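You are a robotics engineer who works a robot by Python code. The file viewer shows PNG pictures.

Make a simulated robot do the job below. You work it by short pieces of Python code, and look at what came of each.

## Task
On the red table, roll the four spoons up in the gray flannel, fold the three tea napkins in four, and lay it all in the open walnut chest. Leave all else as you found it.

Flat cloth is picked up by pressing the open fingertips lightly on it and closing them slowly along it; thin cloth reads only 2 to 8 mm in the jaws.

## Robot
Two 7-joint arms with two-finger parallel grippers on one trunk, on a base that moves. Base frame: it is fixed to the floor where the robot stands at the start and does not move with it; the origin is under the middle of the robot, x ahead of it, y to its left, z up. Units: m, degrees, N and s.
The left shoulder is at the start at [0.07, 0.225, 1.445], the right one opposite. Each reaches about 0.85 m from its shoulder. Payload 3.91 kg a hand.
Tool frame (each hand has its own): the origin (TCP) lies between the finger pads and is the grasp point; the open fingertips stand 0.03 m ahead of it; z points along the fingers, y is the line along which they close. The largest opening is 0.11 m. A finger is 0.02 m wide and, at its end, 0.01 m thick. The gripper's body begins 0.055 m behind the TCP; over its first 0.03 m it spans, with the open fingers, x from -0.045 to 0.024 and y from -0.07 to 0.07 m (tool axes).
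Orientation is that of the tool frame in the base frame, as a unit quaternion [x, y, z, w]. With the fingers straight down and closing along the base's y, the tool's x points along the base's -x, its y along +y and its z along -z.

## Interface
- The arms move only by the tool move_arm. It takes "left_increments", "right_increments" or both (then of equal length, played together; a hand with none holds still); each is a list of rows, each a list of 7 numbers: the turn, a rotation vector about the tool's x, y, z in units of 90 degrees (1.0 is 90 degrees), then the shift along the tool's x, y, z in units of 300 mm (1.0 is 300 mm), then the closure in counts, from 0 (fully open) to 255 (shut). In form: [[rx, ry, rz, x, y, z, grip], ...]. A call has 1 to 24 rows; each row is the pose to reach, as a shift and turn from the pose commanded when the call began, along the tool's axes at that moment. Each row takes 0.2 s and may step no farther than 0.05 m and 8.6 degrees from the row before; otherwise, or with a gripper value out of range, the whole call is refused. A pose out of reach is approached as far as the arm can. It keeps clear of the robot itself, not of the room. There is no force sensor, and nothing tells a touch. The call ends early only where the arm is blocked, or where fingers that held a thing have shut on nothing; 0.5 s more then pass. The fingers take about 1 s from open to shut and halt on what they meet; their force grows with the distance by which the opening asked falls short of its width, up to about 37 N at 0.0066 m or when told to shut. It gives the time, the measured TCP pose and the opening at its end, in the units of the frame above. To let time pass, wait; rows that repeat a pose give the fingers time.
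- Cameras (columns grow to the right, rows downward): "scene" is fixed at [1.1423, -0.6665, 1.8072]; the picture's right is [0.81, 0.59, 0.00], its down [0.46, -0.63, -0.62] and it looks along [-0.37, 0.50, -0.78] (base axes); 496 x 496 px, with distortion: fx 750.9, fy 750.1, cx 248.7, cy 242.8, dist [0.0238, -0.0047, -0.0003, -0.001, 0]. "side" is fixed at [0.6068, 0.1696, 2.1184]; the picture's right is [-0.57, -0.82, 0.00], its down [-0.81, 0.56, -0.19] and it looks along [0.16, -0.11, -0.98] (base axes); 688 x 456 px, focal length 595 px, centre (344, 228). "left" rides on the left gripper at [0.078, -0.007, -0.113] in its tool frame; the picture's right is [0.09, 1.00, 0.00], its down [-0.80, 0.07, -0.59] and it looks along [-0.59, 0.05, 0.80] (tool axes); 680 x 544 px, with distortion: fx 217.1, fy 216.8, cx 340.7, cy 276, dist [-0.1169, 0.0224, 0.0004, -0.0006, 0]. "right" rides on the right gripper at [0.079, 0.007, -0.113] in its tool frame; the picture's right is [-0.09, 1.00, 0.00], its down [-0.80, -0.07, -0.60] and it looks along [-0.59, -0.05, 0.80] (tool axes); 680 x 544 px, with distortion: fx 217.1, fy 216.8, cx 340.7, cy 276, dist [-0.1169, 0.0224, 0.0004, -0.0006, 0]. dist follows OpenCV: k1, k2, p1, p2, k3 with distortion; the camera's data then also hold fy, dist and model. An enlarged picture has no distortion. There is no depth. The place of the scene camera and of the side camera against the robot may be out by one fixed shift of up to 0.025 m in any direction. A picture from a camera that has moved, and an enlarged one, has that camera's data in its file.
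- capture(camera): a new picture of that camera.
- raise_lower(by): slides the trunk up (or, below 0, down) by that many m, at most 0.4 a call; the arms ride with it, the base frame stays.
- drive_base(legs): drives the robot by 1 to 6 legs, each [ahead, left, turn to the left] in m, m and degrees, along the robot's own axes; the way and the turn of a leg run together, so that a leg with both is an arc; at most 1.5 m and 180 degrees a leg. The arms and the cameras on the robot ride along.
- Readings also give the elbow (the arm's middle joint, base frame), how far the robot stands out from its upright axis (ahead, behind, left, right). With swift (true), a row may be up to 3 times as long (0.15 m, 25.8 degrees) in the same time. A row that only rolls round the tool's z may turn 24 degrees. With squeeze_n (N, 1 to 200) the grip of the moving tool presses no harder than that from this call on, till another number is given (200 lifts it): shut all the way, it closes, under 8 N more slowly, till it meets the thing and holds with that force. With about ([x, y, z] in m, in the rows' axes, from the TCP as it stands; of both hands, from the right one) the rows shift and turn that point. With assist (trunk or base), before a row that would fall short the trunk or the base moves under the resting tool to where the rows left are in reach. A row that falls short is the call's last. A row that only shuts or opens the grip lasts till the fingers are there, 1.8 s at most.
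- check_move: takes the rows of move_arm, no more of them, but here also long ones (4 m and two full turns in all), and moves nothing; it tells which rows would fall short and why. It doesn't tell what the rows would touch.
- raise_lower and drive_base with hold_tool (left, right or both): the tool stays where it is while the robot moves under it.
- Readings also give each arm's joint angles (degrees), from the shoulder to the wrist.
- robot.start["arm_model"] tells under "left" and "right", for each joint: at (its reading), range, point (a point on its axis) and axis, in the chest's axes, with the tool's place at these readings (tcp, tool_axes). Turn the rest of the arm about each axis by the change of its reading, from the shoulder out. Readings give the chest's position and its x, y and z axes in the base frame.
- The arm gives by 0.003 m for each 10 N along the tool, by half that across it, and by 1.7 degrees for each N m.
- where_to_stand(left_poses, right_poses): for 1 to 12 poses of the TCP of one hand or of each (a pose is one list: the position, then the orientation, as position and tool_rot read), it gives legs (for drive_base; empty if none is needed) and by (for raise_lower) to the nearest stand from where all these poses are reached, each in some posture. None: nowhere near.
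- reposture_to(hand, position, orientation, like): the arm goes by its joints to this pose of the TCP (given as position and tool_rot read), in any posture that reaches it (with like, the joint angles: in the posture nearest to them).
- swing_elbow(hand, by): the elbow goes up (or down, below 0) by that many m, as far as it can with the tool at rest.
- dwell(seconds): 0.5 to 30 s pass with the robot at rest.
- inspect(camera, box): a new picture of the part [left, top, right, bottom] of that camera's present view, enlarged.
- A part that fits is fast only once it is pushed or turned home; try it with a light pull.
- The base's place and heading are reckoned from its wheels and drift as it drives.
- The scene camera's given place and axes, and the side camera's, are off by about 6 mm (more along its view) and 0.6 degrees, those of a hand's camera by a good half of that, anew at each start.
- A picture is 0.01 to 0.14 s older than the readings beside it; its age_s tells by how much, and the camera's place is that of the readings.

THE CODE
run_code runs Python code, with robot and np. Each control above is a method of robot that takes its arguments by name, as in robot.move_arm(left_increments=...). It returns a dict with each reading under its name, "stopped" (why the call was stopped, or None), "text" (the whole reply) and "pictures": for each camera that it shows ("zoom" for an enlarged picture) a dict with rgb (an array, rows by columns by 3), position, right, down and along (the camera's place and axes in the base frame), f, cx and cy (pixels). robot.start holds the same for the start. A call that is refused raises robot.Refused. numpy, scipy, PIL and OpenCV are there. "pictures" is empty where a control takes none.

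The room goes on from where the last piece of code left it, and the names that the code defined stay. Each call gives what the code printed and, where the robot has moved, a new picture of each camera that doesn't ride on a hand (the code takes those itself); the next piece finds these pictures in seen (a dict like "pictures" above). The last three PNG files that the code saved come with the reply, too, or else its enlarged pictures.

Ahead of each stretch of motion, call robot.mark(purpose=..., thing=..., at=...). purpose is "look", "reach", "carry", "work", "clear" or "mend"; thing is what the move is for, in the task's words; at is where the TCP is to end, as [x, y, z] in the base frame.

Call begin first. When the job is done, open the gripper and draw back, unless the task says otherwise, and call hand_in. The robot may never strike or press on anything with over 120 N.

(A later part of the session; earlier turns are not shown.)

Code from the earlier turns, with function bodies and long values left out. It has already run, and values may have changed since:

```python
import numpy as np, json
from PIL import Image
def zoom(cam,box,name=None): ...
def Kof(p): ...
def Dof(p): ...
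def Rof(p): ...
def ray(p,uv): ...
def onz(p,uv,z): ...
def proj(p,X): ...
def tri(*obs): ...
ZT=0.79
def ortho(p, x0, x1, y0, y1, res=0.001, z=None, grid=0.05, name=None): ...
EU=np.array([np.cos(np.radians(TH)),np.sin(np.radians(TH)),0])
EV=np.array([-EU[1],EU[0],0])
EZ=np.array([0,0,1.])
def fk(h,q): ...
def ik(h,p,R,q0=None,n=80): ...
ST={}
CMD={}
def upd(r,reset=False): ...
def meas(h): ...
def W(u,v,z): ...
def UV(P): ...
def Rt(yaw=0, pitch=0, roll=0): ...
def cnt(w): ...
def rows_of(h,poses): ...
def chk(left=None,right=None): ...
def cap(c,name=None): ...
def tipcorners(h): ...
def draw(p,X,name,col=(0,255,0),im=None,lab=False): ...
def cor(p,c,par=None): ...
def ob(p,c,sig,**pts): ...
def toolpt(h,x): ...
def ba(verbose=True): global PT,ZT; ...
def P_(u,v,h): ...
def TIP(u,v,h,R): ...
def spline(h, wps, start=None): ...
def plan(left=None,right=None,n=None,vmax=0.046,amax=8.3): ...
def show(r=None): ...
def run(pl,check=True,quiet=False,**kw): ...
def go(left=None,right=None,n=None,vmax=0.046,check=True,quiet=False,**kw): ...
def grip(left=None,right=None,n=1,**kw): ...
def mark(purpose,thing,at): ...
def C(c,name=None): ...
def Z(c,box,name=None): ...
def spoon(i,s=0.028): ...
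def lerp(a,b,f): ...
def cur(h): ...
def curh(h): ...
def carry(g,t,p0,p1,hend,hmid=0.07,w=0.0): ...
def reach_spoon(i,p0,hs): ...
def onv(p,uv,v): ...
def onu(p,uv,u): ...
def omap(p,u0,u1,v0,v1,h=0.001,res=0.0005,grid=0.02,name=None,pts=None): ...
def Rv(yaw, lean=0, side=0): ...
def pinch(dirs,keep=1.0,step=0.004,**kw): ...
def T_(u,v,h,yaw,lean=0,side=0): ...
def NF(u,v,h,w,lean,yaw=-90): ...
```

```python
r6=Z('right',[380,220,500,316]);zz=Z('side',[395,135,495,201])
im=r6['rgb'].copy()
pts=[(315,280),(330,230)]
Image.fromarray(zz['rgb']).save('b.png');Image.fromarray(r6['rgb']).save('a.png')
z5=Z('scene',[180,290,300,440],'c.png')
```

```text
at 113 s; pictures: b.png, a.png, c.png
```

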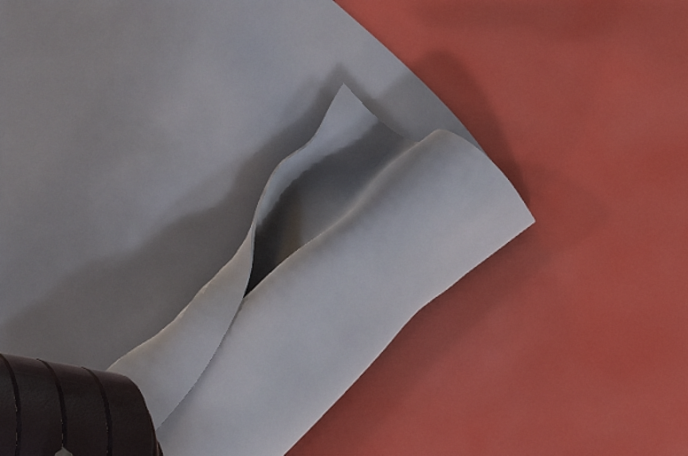

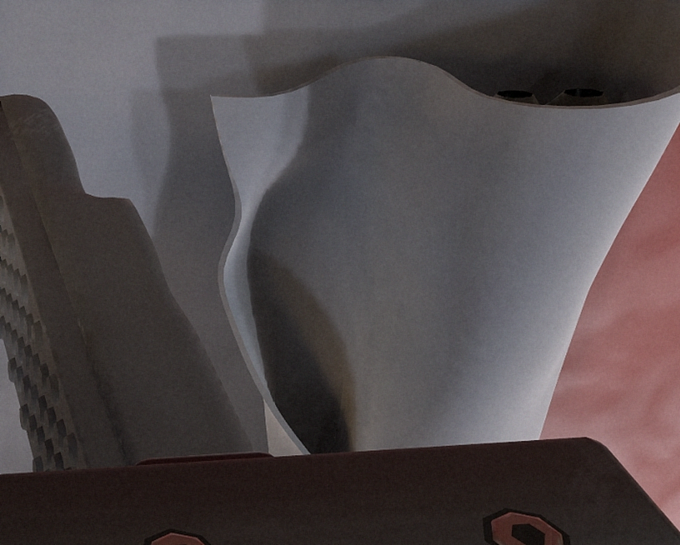

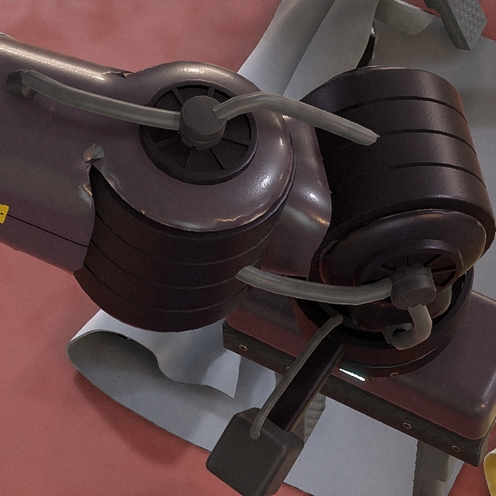

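```python
def curve3d(pa,A,pb,B,h0=0.0,h1=0.08):
    B=np.array(B,float);Bd=np.concatenate([np.linspace(a,b,30) for a,b in zip(B,B[1:])]);out=[]
    for a in A:
        hs=np.arange(h0,h1,0.0005);X=np.array([onz(pa,a,ZT+h) for h in hs]);q=proj(pb,X);d=np.linalg.norm(q[:,None]-Bd[None],axis=2).min(1);i=d.argmin()
        out.append(np.r_[UV(X[i])[:2],hs[i],d[i]])
    return np.array(out)
print(curve3d(zz,[(343,84),(312,135),(277,162),(258,205),(251,245),(249,280),(240,310),(215,350)],r6,[(211,96),(225,155),(240,205),(232,240),(218,275),(235,340),(265,395),(305,452)]))
print(UV(tri((zz,(343,84)),(r6,(211,96)),(z5,(234,398)))[0]))
print('handle ends',[[UV(onz(r6,q,ZT+h))[:2] for h in(0.003,0.011,0.019)] for q in[(513,95),(582,93)]])
```

```text
[[ 0.224  -0.6222  0.018   0.8486]
 [ 0.2184 -0.6022  0.0175  0.5927]
 [ 0.2186 -0.584   0.0265  1.7981]
 [ 0.2138 -0.5732  0.0135  5.8891]
 [ 0.2049 -0.5601  0.0185  0.1002]
 [ 0.1964 -0.5504  0.021   7.4093]
 [ 0.1919 -0.5433  0.0135 10.144 ]
 [ 0.189  -0.5315  0.      3.4625]]
[ 0.2246 -0.6253  0.8103]
handle ends [[array([ 0.1669, -0.6178]), array([ 0.1722, -0.622 ]), array([ 0.1774, -0.6263])], [array([ 0.1547, -0.6172]), array([ 0.1604, -0.6214]), array([ 0.1662, -0.6257])]]
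at 113 s; pictures: none, as the robot has not moved
```

```python
mark('mend','flannel',P_(0.203,-0.552,0.02))
go(left=[(0.4,*T_(0.275,-0.392,0.05,-90,14),0.05),(1,*T_(0.305,-0.385,0.04,-90,0),0.04)],
   right=[(0.5,*T_(0.245,-0.60,0.062,90,0),0.04),(1,*T_(0.204,-0.556,0.048,90,0),0.03)],n=6)
r6=Z('right',[250,160,430,304],'a.png');l6=Z('left',[120,170,360,362],'b.png')
```

```text
rows 6 t 114.7
  left uv [ 0.3052 -0.3854] tip h 0.0398 err [ 0.2 -0.4 -0.2] w 0.0413 q [16.8, 4.5, -15.7, 62.5, -33.6, -74.7, -43.4]
  right uv [ 0.2033 -0.5564] tip h 0.0476 err [-0.6 -0.5 -0.4] w 0.0297 q [2.7, 2.1, -30.0, 80.1, -19.5, -80.9, -40.9]
at 115 s; pictures: scene, side, a.png, b.png
```

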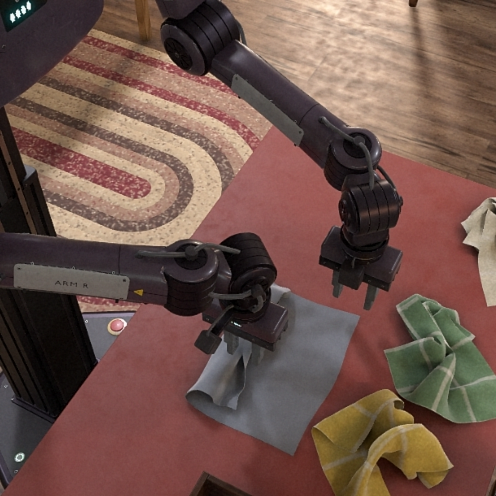

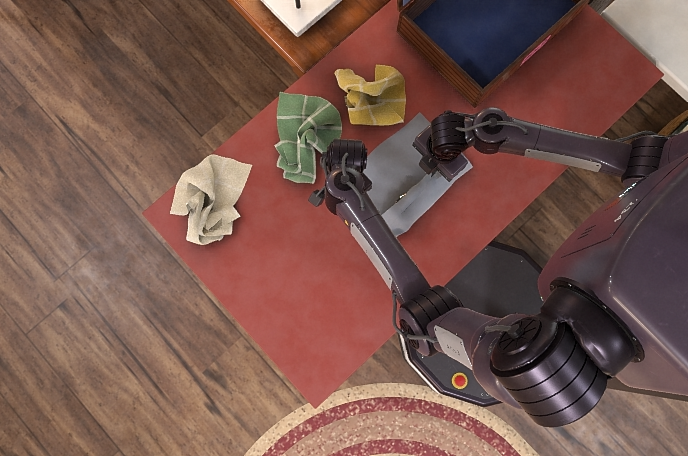

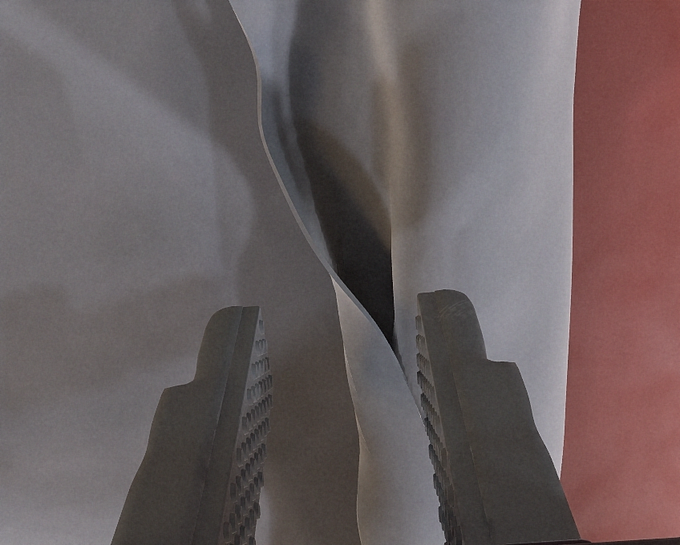

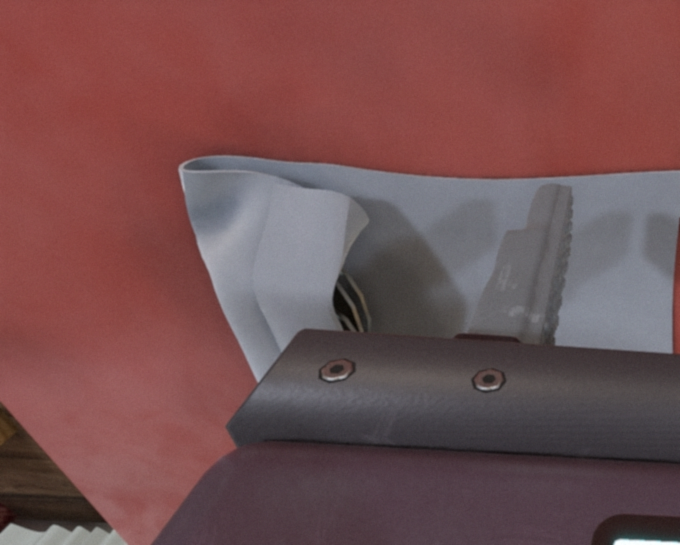

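```python
print(curve3d(r6,[(255,55),(260,130),(290,210),(333,275),(380,330),(415,405)],zz,[(343,84),(312,135),(277,162),(258,205),(251,245),(249,280),(240,310),(215,350),(160,428)]))
z5=Z('scene',[195,335,278,418],'c.png')
print(curve3d(r6,[(378,20),(390,150),(392,300)],zz,[(440,130),(400,155),(345,215),(290,255),(245,297)],0.01,0.05))
```

```text
[[ 0.2182 -0.605   0.0095  3.6332]
 [ 0.22   -0.5884  0.004   0.1291]
 [ 0.2141 -0.5736  0.017   0.3745]
 [ 0.2054 -0.5601  0.024   0.3744]
 [ 0.1954 -0.5476  0.029   0.0638]
 [ 0.1884 -0.5325  0.039   0.4321]]
[[ 0.1922 -0.6118  0.0265  0.1517]
 [ 0.1909 -0.5866  0.0225  0.0778]
 [ 0.1923 -0.556   0.031   0.2324]]
at 115 s; pictures: c.png
```

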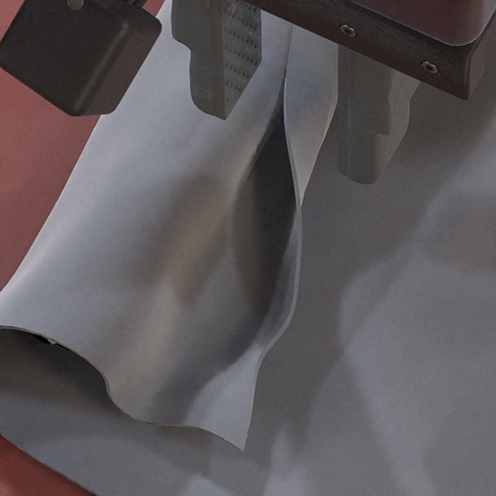

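```python
def FN(u,v,h,yaw,w=0.03):
    # centre of the near finger's tip at (u,v,h), upright tool
    R=Rt(yaw);y=R[:,1]*np.sign(R[:,1]@EU)
    return W(u,v,ZT+h+0.03)+y*(w/2+0.004),R,w
mark('mend','flannel',FN(0.201,-0.47,0.0385,112)[0])
ok=go(right=[(0.6,*FN(0.200,-0.573,0.04,110)),(1,*FN(0.201,-0.573,0.014,112))],left=[(1,*T_(0.305,-0.35,0.04,-90,0),0.04)],n=5)
r6=Z('right',[250,160,430,304],'a.png')
ok=go(right=[(0.4,*FN(0.201,-0.54,0.02,112)),(0.7,*FN(0.201,-0.515,0.028,112)),(1,*FN(0.201,-0.495,0.037,112))],left=[(1,*T_(0.305,-0.29,0.045,-90,0),0.04)],n=8)
r7=Z('right',[250,160,430,304],'b.png');z5=Z('scene',[190,265,330,405],'c.png')
```

```text
rows 5 t 116.2
  left uv [ 0.3043 -0.3499] tip h 0.0402 err [-0.7 -0.   0.2] w 0.0413 q [15.5, 6.7, -11.5, 63.9, -36.8, -74.5, -44.6]
  right uv [ 0.2186 -0.5662] tip h 0.0136 err [ 0.1 -0.3 -0.4] w 0.0297 q [9.0, 3.9, -32.1, 69.6, -28.2, -73.2, -53.2]
rows 8 t 118.9
  left uv [ 0.3047 -0.2905] tip h 0.0455 err [-0.2 -0.6  0.5] w 0.0413 q [14.6, 9.8, -4.3, 64.8, -42.4, -74.4, -46.9]
  right uv [ 0.2178 -0.4885] tip h 0.0369 err [-0.7 -0.7 -0.1] w 0.0297 q [13.2, -3.3, -38.6, 65.5, -24.3, -76.8, -49.7]
at 119 s; pictures: scene, side, a.png, b.png, c.png
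```

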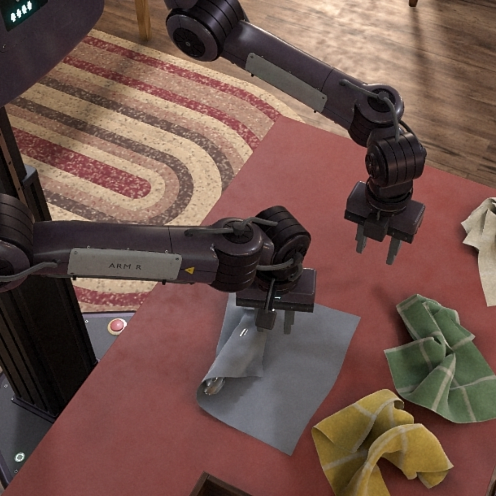

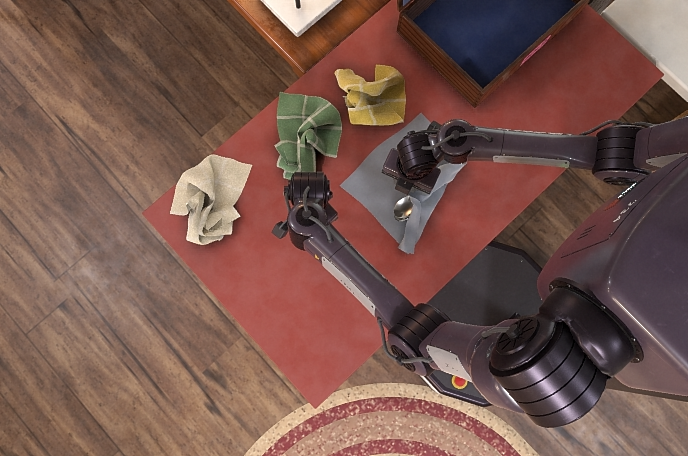

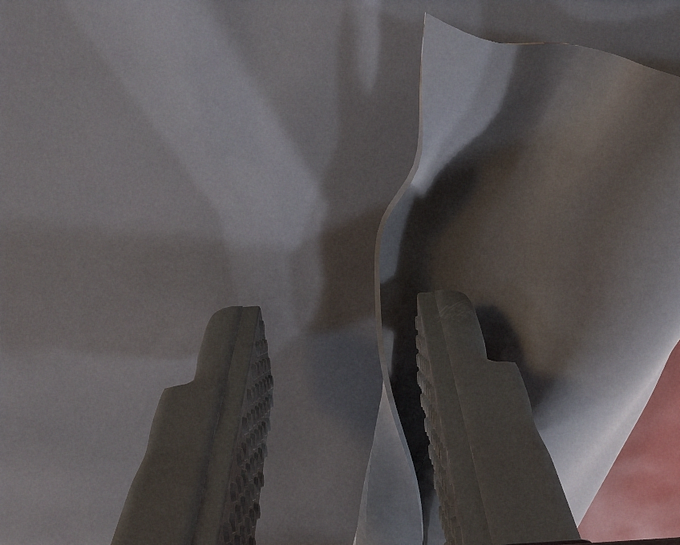

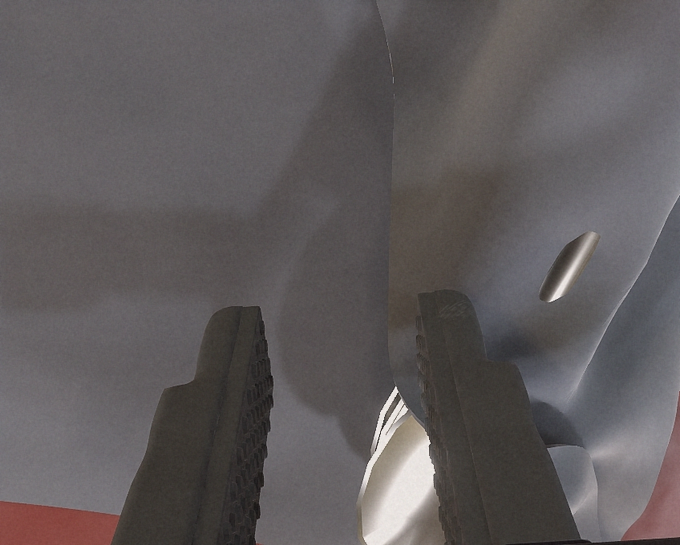

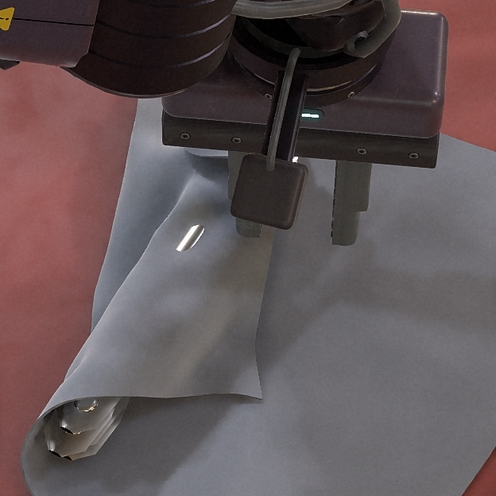

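```python
mark('mend','flannel',P_(0.22,-0.60,0.075))
ok=go(right=[(0.4,*FN(0.201,-0.503,0.07,110)),(1,*T_(0.225,-0.64,0.085,92,0),0.04)],n=7)
zz=Z('side',[335,110,520,272]);omap(zz,0.02,0.36,-0.68,-0.32,h=0.012,res=0.0005,name='a.png');l6=Z('left',[60,140,340,364],'b.png');z5=Z('scene',[170,245,370,460],'c.png')
```

```text
rows 7 t 121.7
  left uv [ 0.3047 -0.291 ] tip h 0.0456 err [-0.2 -1.1  0.6] w 0.0413 q [14.7, 9.8, -4.3, 64.7, -42.3, -74.4, -46.9]
  right uv [ 0.2237 -0.6413] tip h 0.0849 err [-1.1 -1.4 -0.1] w 0.0408 q [-1.6, 2.2, -12.8, 89.7, -30.2, -87.0, -49.3]
at 122 s; pictures: scene, side, a.png, b.png, c.png
```

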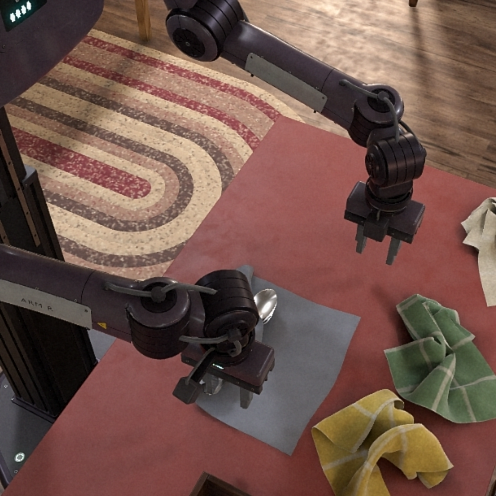

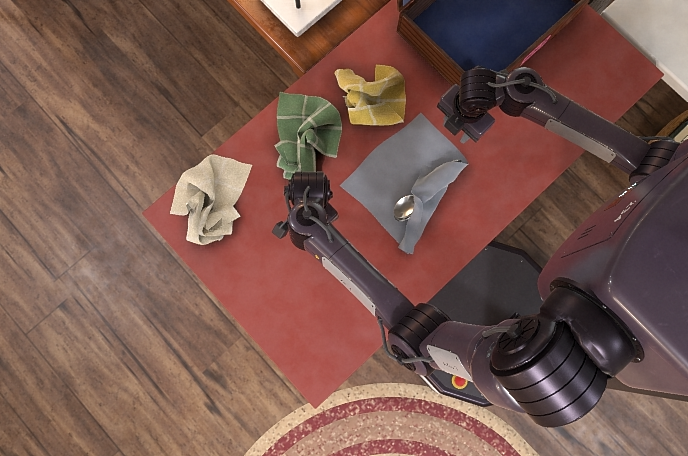

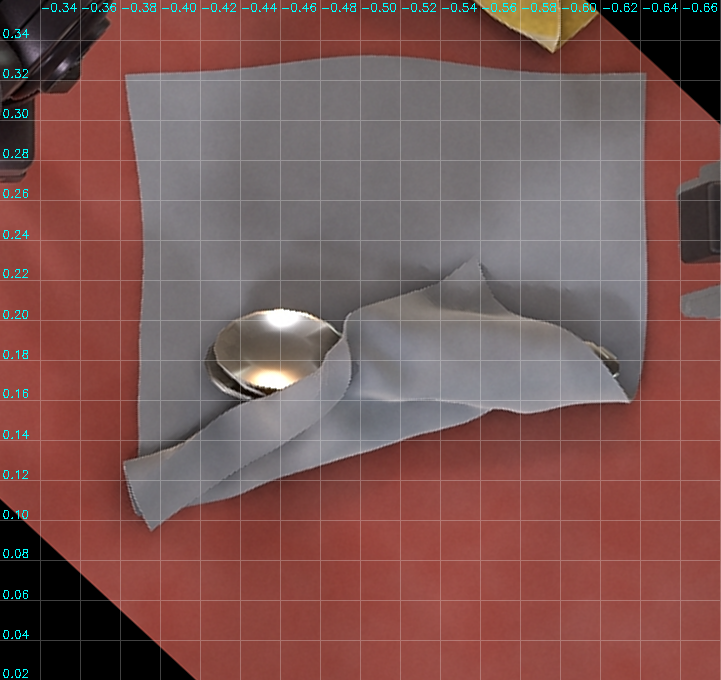

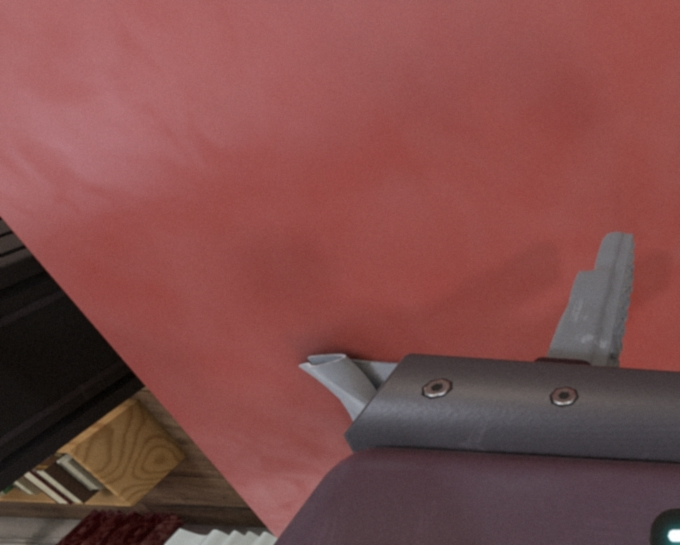

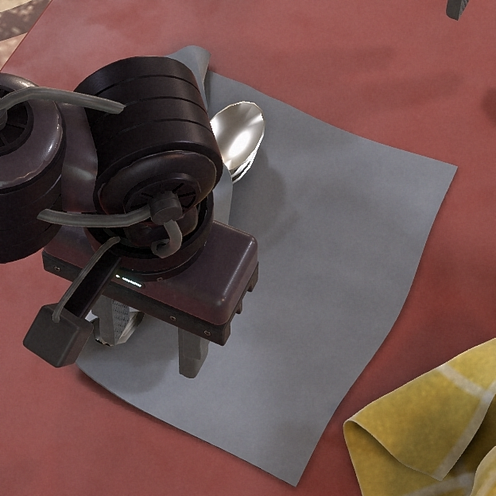

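```python
mark('mend','flannel',P_(0.04,-0.394,0.0005))
ok=go(left=[(0.4,*T_(0.20,-0.345,0.055,-90),0.02),(0.78,*T_(0.112,-0.398,0.03,-90),0.004),(1,*T_(0.110,-0.399,0.004,-90),0.004)],n=9)
l6=Z('left',[230,120,490,328],'a.png')
ok=go(left=[(0.22,*T_(0.098,-0.398,0.0032,-90),0.004),(0.42,*T_(0.083,-0.397,0.0007,-90),0.004),(1,*T_(0.042,-0.394,0.0005,-90),0.004)],n=8)
l7=Z('left',[230,120,490,328],'b.png');zz=Z('side',[335,110,520,272]);omap(zz,0.0,0.36,-0.68,-0.32,h=0.012,res=0.0005,name='c.png');
```

```text
rows 9 t 125.0
  left uv [ 0.1099 -0.4002] tip h 0.0043 err [ 0.1 -1.2  0.3] w 0.0035 q [-11.5, 17.5, -28.4, 90.9, -28.3, -70.0, -31.3]
  right uv [ 0.2238 -0.6406] tip h 0.0851 err [-1.1 -0.7  0.1] w 0.0408 q [-1.3, 2.1, -12.9, 89.4, -30.1, -87.0, -49.2]
rows 8 t 126.9
  left uv [ 0.0431 -0.3951] tip h 0.0033 err [ 1.3 -1.   2.8] w 0.004 q [-18.9, 25.8, -35.2, 98.7, -21.4, -66.4, -28.1]
  right uv [ 0.2238 -0.6406] tip h 0.0850 err [-1.1 -0.7 -0. ] w 0.0408 q [-1.3, 2.1, -12.9, 89.3, -30.1, -87.0, -49.3]
at 127 s; pictures: scene, side, a.png, b.png, c.png
```

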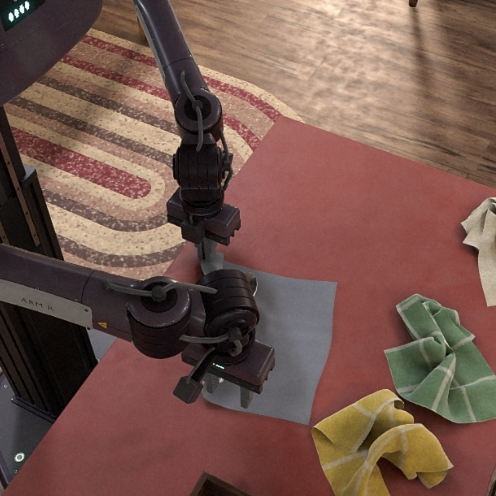

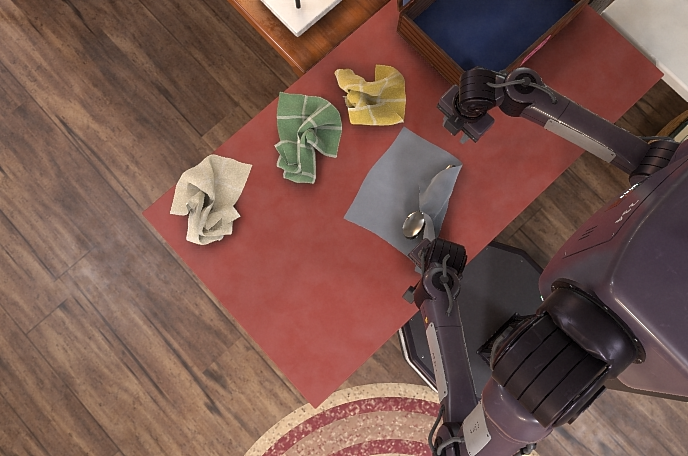

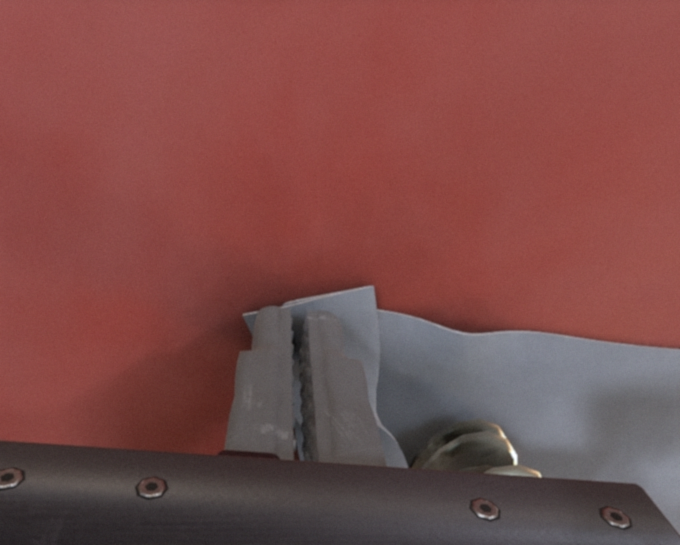

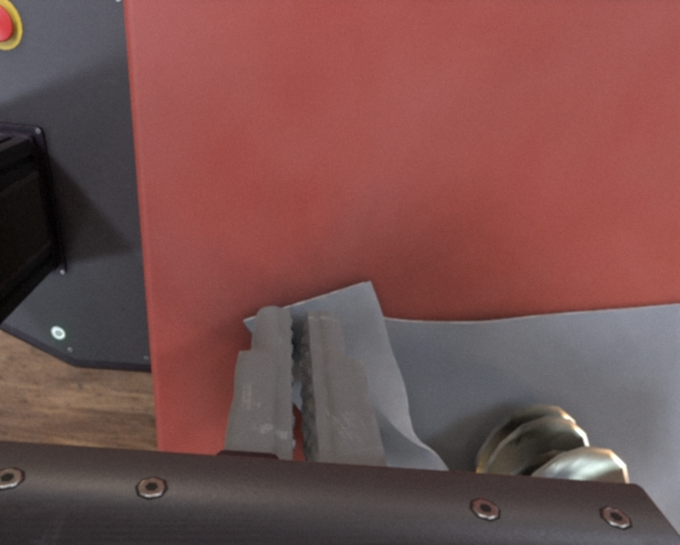

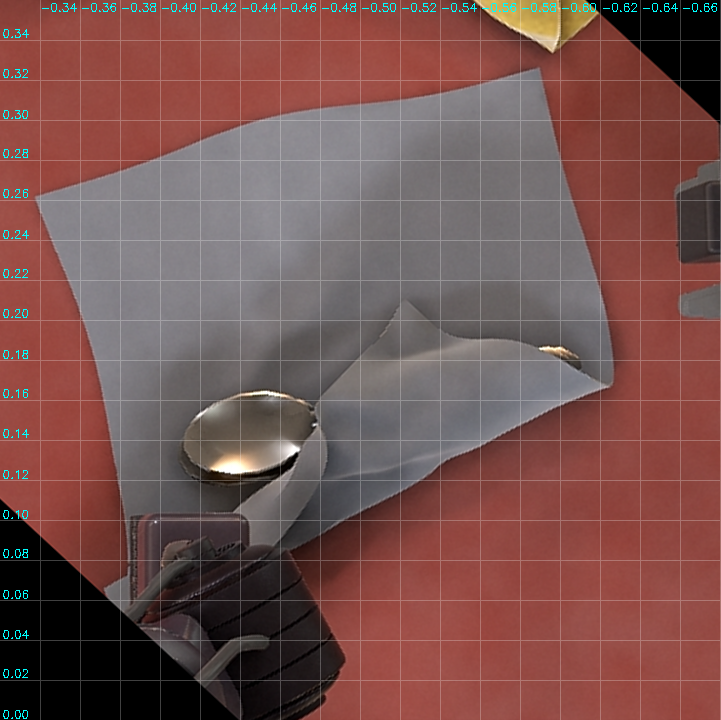

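```python
mark('mend','flannel',P_(0.06,-0.392,0.03))
ok=go(left=[(0.4,*T_(0.043,-0.394,0.02,-88),0.012),(1,*T_(0.062,-0.388,0.034,-65),0.036)],
      right=[(1,*T_(0.205,-0.565,0.065,100),0.04)],n=7)
l7=Z('left',[250,140,450,300],'a.png');r7=Z('right',[230,160,450,336],'b.png');z5=Z('scene',[150,220,340,430],'c.png')
```

```text
rows 7 t 128.8
  left uv [ 0.0619 -0.3881] tip h 0.0339 err [-0.1 -0.1 -0.1] w 0.0355 q [-24.5, 18.3, -24.3, 104.0, -18.3, -73.5, -17.4]
  right uv [ 0.2044 -0.5657] tip h 0.0654 err [-0.4 -0.8  0.4] w 0.0408 q [2.1, 2.3, -26.6, 83.5, -27.7, -83.5, -45.9]
at 129 s; pictures: scene, side, a.png, b.png, c.png
```

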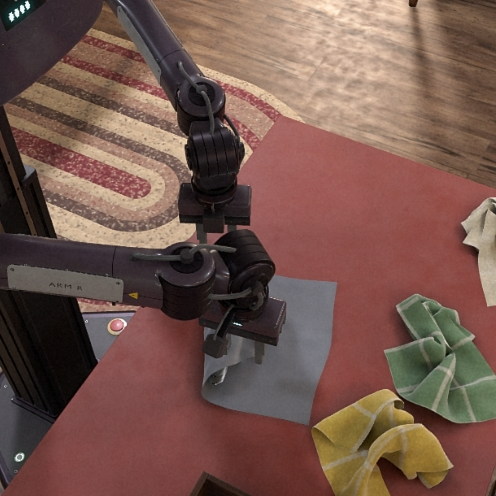

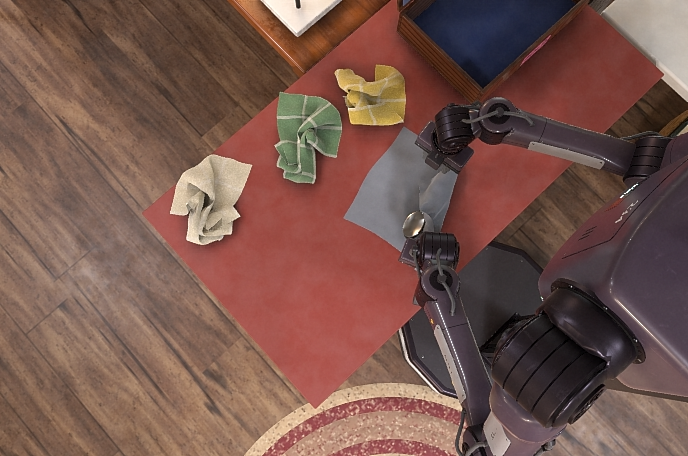

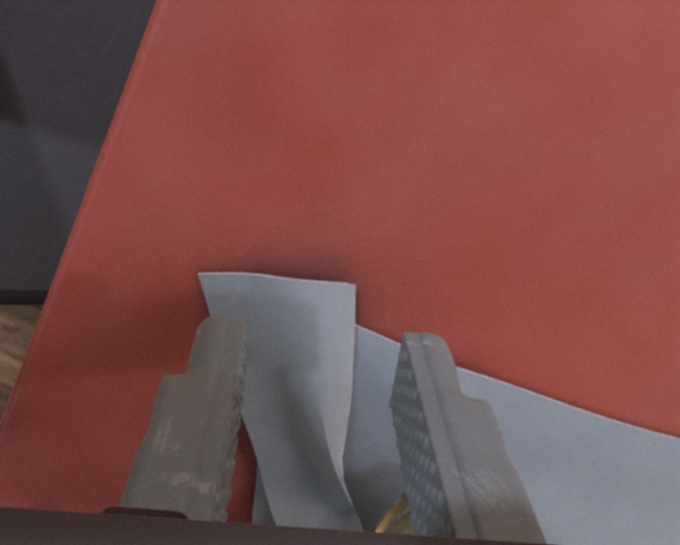

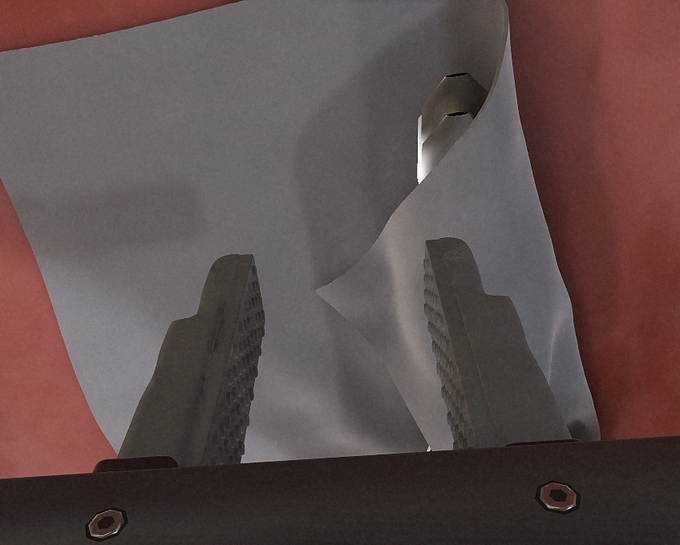

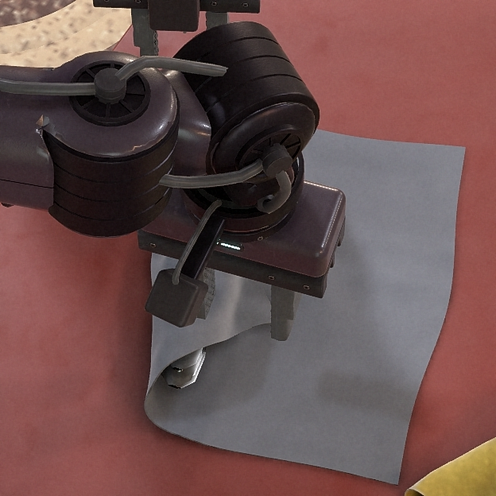

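```python
zc_=Z('side',[400,165,460,215],'a.png')
q=proj(zc_,W(0.21,-0.522,ZT+0.012));print(q)
for h in(0.005,0.01,0.015,0.02,0.025,0.03): X=onz(r7,(314,290),ZT+h);print(h,UV(X)[:2],proj(zc_,X))
print('left: corner',UV(onz(l7,(198,272),ZT+0.004)),'crest end',UV(onz(l7,(355,285),ZT+0.009)),'crest',UV(onz(l7,(354,360),ZT+0.009)),UV(onz(l7,(343,470),ZT+0.012)))
```

```text
[[231.1512 141.9758]]
0.005 [ 0.2118 -0.5267] [[235.8331 132.176 ]]
0.01 [ 0.2118 -0.5296] [[246.6186 119.2861]]
0.015 [ 0.2118 -0.5325] [[257.4757 106.3107]]
0.02 [ 0.2118 -0.5354] [[268.405   93.2489]]
0.025 [ 0.2118 -0.5383] [[279.4073  80.0998]]
0.03 [ 0.2118 -0.5411] [[290.4833  66.8627]]
left: corner [ 0.0294 -0.3942  0.8039] crest end [ 0.0662 -0.3745  0.8089] crest [ 0.0778 -0.3931  0.8089] [ 0.0944 -0.4255  0.8119]
at 129 s; pictures: a.png
```

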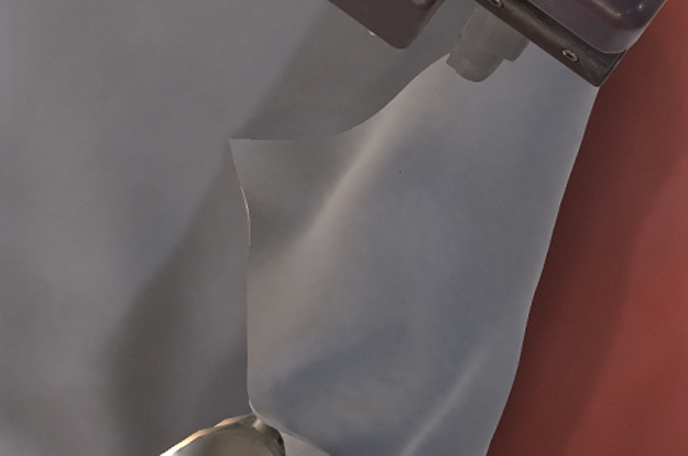

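```python
def D(a): return EU*np.cos(np.radians(a))+EV*np.sin(np.radians(a))
nl=np.array([0.85,0.53]);gl=np.array([0.073,-0.3855])-0.004*nl;gr=np.array([0.196,-0.529])
mark('mend','flannel',P_(*gr,0.003))
ok=go(left=[(0.6,*T_(*gl,0.022,-58),0.028),(1,*T_(*gl,0.0024,-58),0.028)],
      right=[(0.75,*T_(*gr,0.042,18),0.055),(1,*T_(*gr,0.0035,14),0.055)],n=10)
r7=Z('right',[230,160,450,336],'b.png')
if ok: pinch({'left':-D(32),'right':np.zeros(3)},keep=0.8,step=0.007)
l7=Z('left',[250,140,450,300],'a.png');r8=Z('right',[230,160,450,336],'c.png')
```

```text
rows 17 t 132.4
  left uv [ 0.0693 -0.388 ] tip h 0.0037 err [-0.3 -0.4  1.3] w 0.0295 q [-21.7, 17.5, -26.2, 97.0, -13.7, -69.0, -14.5]
  right uv [ 0.195  -0.5294] tip h 0.0036 err [-1.  -0.5  0.1] w 0.0527 q [1.7, -7.5, -31.8, 68.0, 19.0, -72.4, -0.2]
rows 9 t 140.9
  left uv [ 0.062  -0.3928] tip h 0.0036 err [0.5 0.  1.2] w 0.0 q [-22.0, 18.1, -27.8, 97.4, -12.4, -69.1, -13.9]
  right uv [ 0.1948 -0.529 ] tip h 0.0036 err [-1.2 -0.2  0.1] w 0.0025 q [1.6, -7.5, -31.9, 68.1, 19.0, -72.2, -0.1]
at 141 s; pictures: scene, side, b.png, a.png, c.png
```

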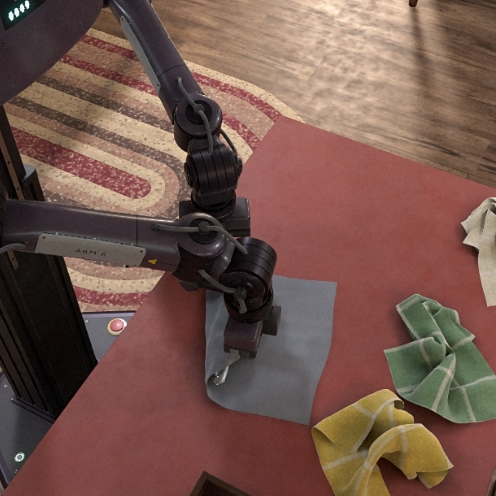

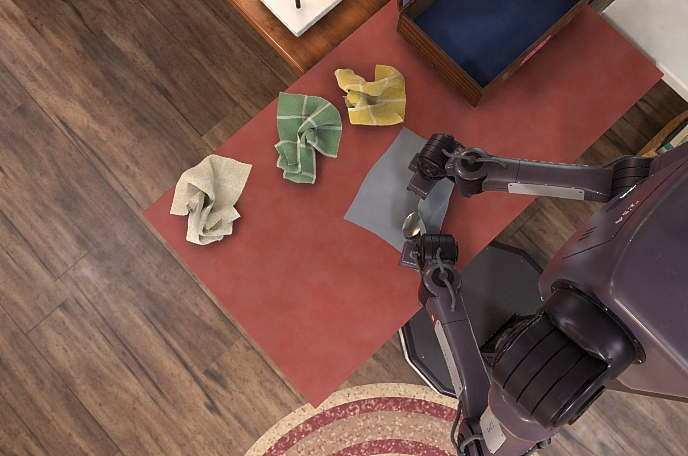

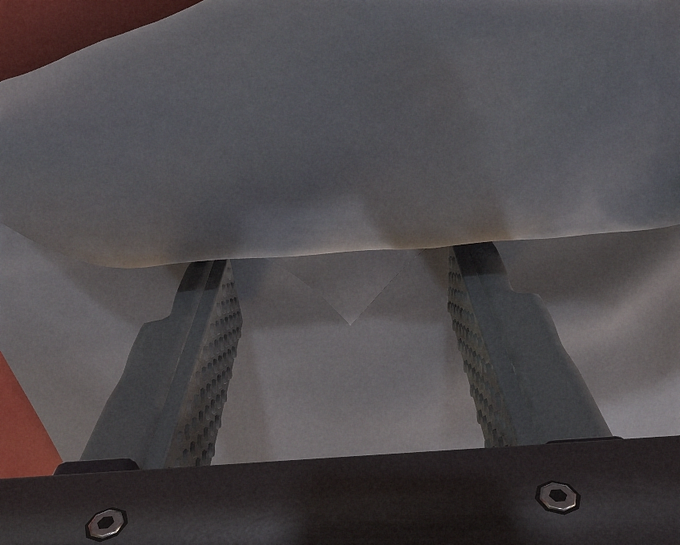

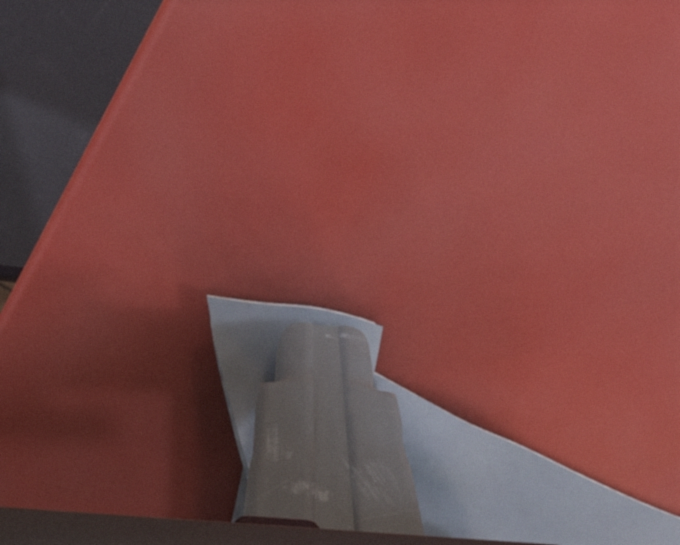

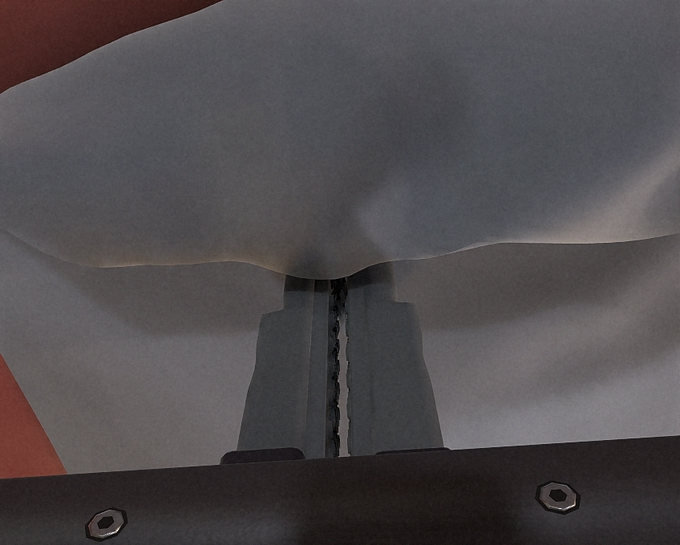

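```python
show()
mark('mend','flannel',P_(0.06,-0.637,0.025))
ok=go(left=[(0.3,*T_(0.064,-0.388,0.035,-60),0.02),(1,*T_(0.11,-0.345,0.07,-76),0.05)],
      right=[(0.25,*T_(0.192,-0.545,0.055,12),0),(0.55,*T_(0.135,-0.600,0.098,6),0),(0.82,*T_(0.078,-0.628,0.06,2),0),(1,*T_(0.060,-0.637,0.028,0),0)],n=13)
zz=Z('side',[335,110,535,290]);omap(zz,-0.02,0.36,-0.68,-0.32,h=0.006,res=0.0005,name='a.png');l7=Z('left',[180,130,480,370],'b.png');z5=Z('scene',[130,220,340,430],'c.png')
```

```text
left uv [ 0.062  -0.3928] tip h 0.0036 err [0.5 0.  1.2] w 0.0 q [-22.0, 18.1, -27.8, 97.4, -12.4, -69.1, -13.9]
  right uv [ 0.1948 -0.529 ] tip h 0.0036 err [-1.2 -0.2  0.1] w 0.0025 q [1.6, -7.5, -31.9, 68.1, 19.0, -72.2, -0.1]
rows 13 t 144.0
  left uv [ 0.1097 -0.346 ] tip h 0.0703 err [-0.1 -1.1  0.3] w 0.05 q [-23.0, 9.0, -6.7, 106.2, -35.4, -80.3, -31.0]
  right uv [ 0.0594 -0.6374] tip h 0.0280 err [-0.5 -0.5 -0. ] w 0.0025 q [-28.1, 5.6, -26.3, 101.3, 25.7, -72.1, 1.1]
at 144 s; pictures: scene, side, a.png, b.png, c.png
```

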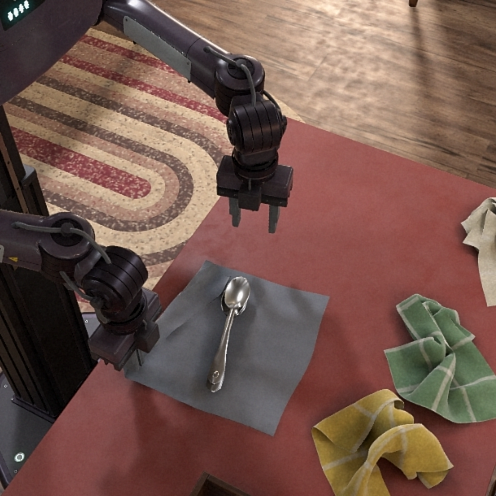

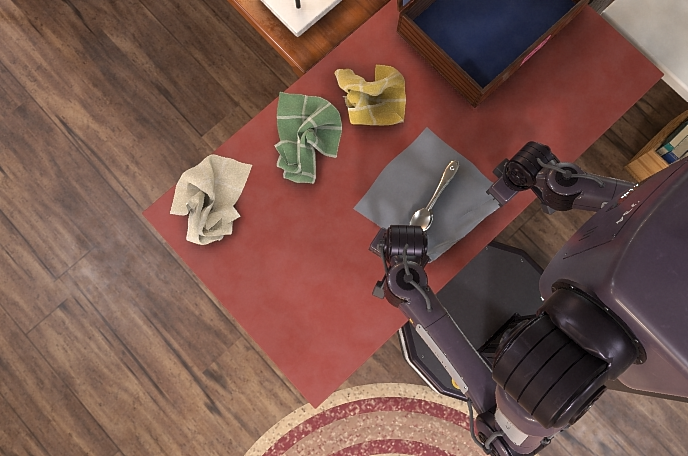

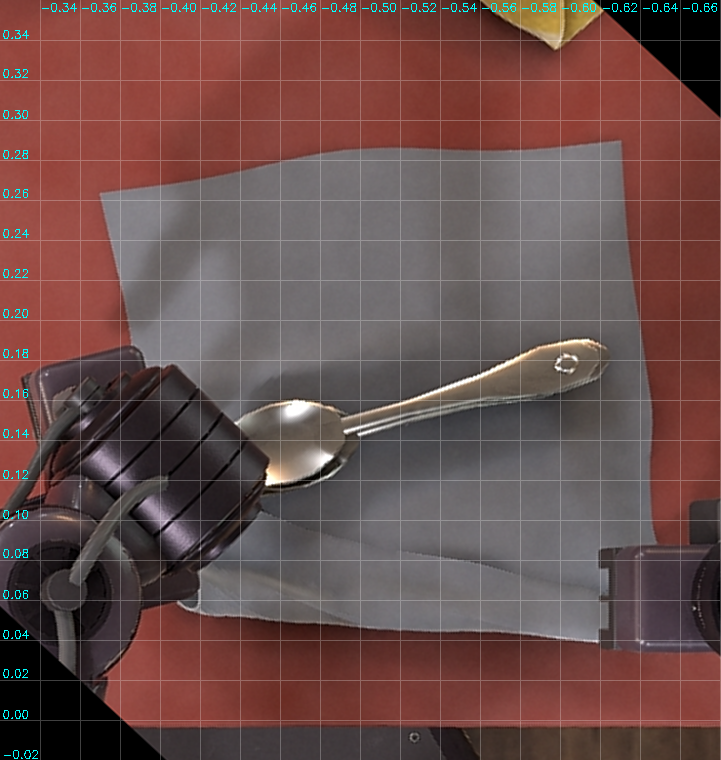

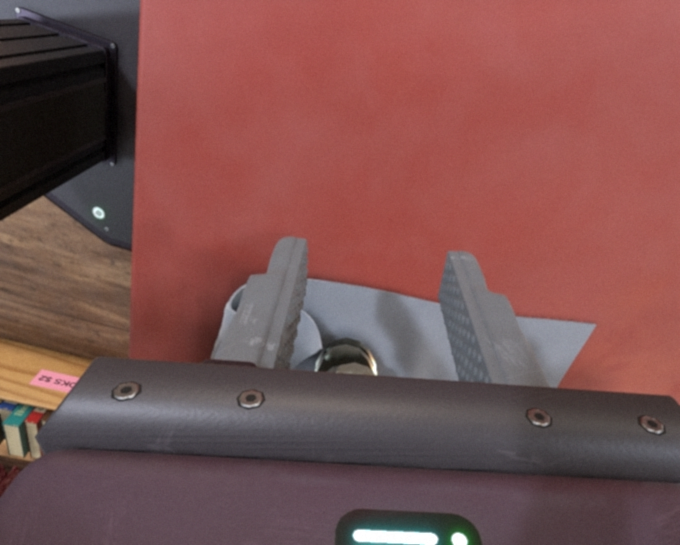

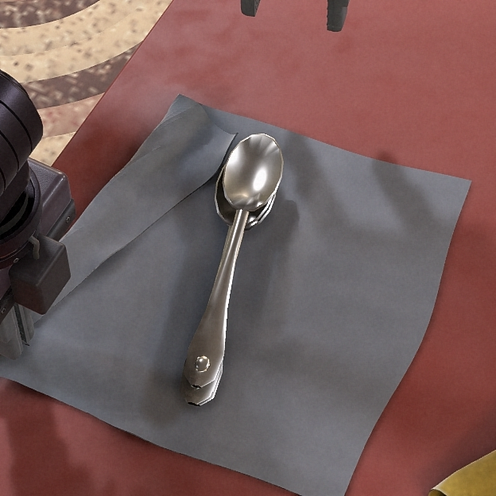

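```python
def opx(p,u,v,h): return proj(p,W(u,v,ZT+h))[0]
nk,e=tri((z5,(243,210)),(zz,opx(zz,0.148,-0.4915,0.006)));print('neck',UV(nk),nk[2]-ZT,e)
m,e=tri((z5,(201,364)),(zz,opx(zz,0.1785,-0.603,0.006)));print('med',UV(m),m[2]-ZT,e)
FBn=UV(onz(z5,(471,180),ZT+0.001));print('far corners',FBn,UV(onz(zz,opx(zz,0.29,-0.6305,0.006),ZT+0.001)))
d=(UV(m)-UV(nk))[:2];d/=np.linalg.norm(d);psi=np.degrees(np.arctan2(d[1],d[0]));g=UV(nk)[:2]+0.028*d+[-0.002,0];print(g,psi)
mark('mend','spoons',P_(*g,0.0045))
ok=go(left=[(0.6,*T_(*lerp(cur('left'),g,0.75),0.068,psi),0.05),(1,*T_(*g,0.048,psi),0.05)],n=6)
l7=Z('left',[190,30,490,300],'b.png');r7=Z('right',[250,100,680,440],'a.png')
```

```text
neck [ 0.1456 -0.4845  0.8338] 0.033856346843586294 [0.0006, 0.0006]
med [ 0.1757 -0.5954  0.829 ] 0.029056346843586267 [0.0009, 0.0009]
far corners [ 0.2632 -0.3705  0.8009] [ 0.2909 -0.6323  0.8009]
[ 0.1509 -0.5115] -74.80202816487451
rows 6 t 145.9
  left uv [ 0.1508 -0.5126] tip h 0.0486 err [ 0.1 -1.1  0.6] w 0.05 q [-1.3, 4.9, -37.1, 85.6, -20.7, -81.1, -17.1]
  right uv [ 0.0591 -0.6379] tip h 0.0283 err [-0.8 -1.   0.3] w 0.0025 q [-28.2, 5.7, -26.4, 101.5, 25.8, -72.1, 1.2]
at 146 s; pictures: scene, side, b.png, a.png
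```

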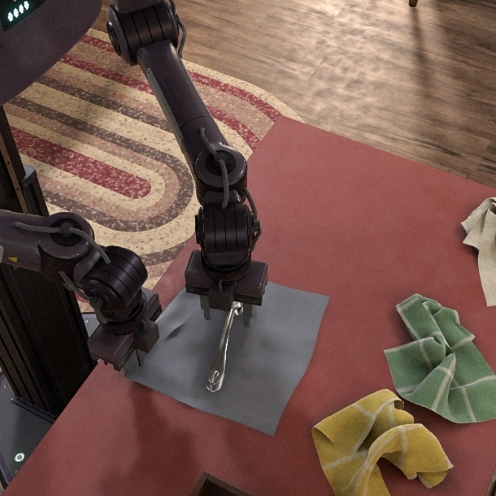

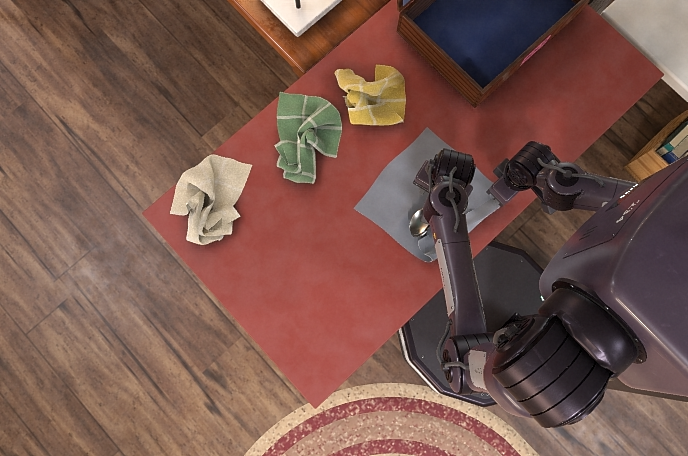

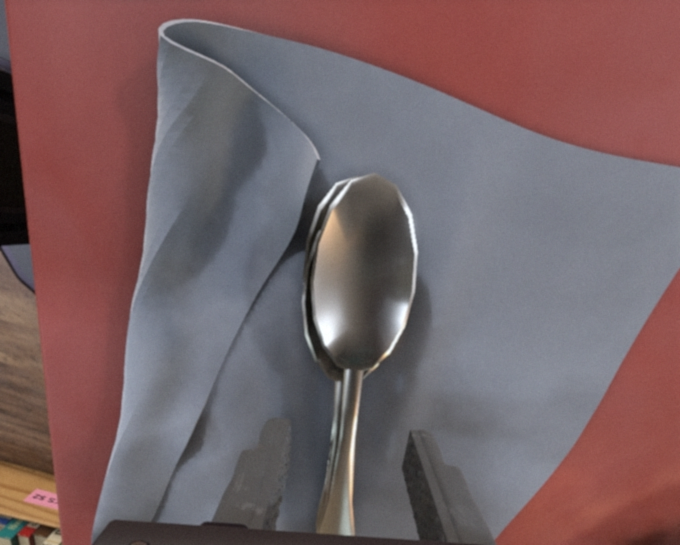

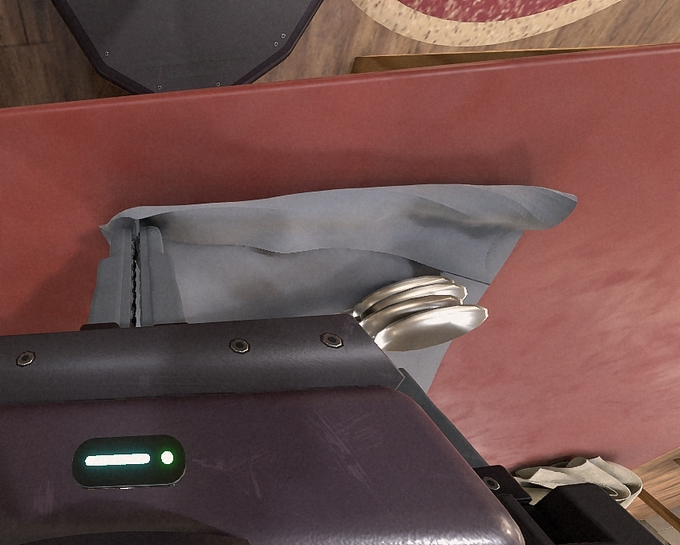

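```python
ok=go(left=[(1,*T_(*g,0.0042,psi),0.044)],n=3,quiet=True)
p,R=CMD['left']
run({'left':[(p+EZ*0.0001*(i%2),R,w) for i,w in enumerate((0.038,0.033,0.028,0.024,0.020,0.016,0.008,0.008))]},squeeze_n=20)
l7=Z('left',[190,30,490,300],'b.png')
if 0.014<ST['left_gripper_width']<0.02:
    t=np.array([0.112,-0.516])
    mark('mend','spoons',P_(*t,0.0045))
    go(left=[(0.2,*T_(*g,0.0054,psi),0.008),(1,*T_(*t,0.0054,-84),0.008)],n=8)
l8=Z('left',[190,30,490,300],'c.png');r7=Z('right',[250,100,680,440],'a.png')
```

```text
rows 8 t 149.3
  left uv [ 0.1506 -0.5125] tip h 0.0047 err [-0.1 -1.   0.4] w 0.0165 q [1.9, 5.4, -40.9, 76.3, -18.2, -73.3, -16.5]
  right uv [ 0.0592 -0.638 ] tip h 0.0282 err [-0.6 -1.1  0.2] w 0.0025 q [-28.1, 5.7, -26.4, 101.5, 25.7, -72.1, 1.2]
rows 8 t 151.2
  left uv [ 0.1113 -0.5167] tip h 0.0048 err [-0.6 -0.8 -0.6] w 0.0165 q [-0.7, 9.0, -45.8, 81.2, -20.2, -73.2, -18.4]
  right uv [ 0.059  -0.6381] tip h 0.0283 err [-0.8 -1.2  0.3] w 0.0025 q [-28.1, 5.8, -26.5, 101.5, 25.8, -72.2, 1.2]
at 151 s; pictures: scene, side, b.png, c.png, a.png
```

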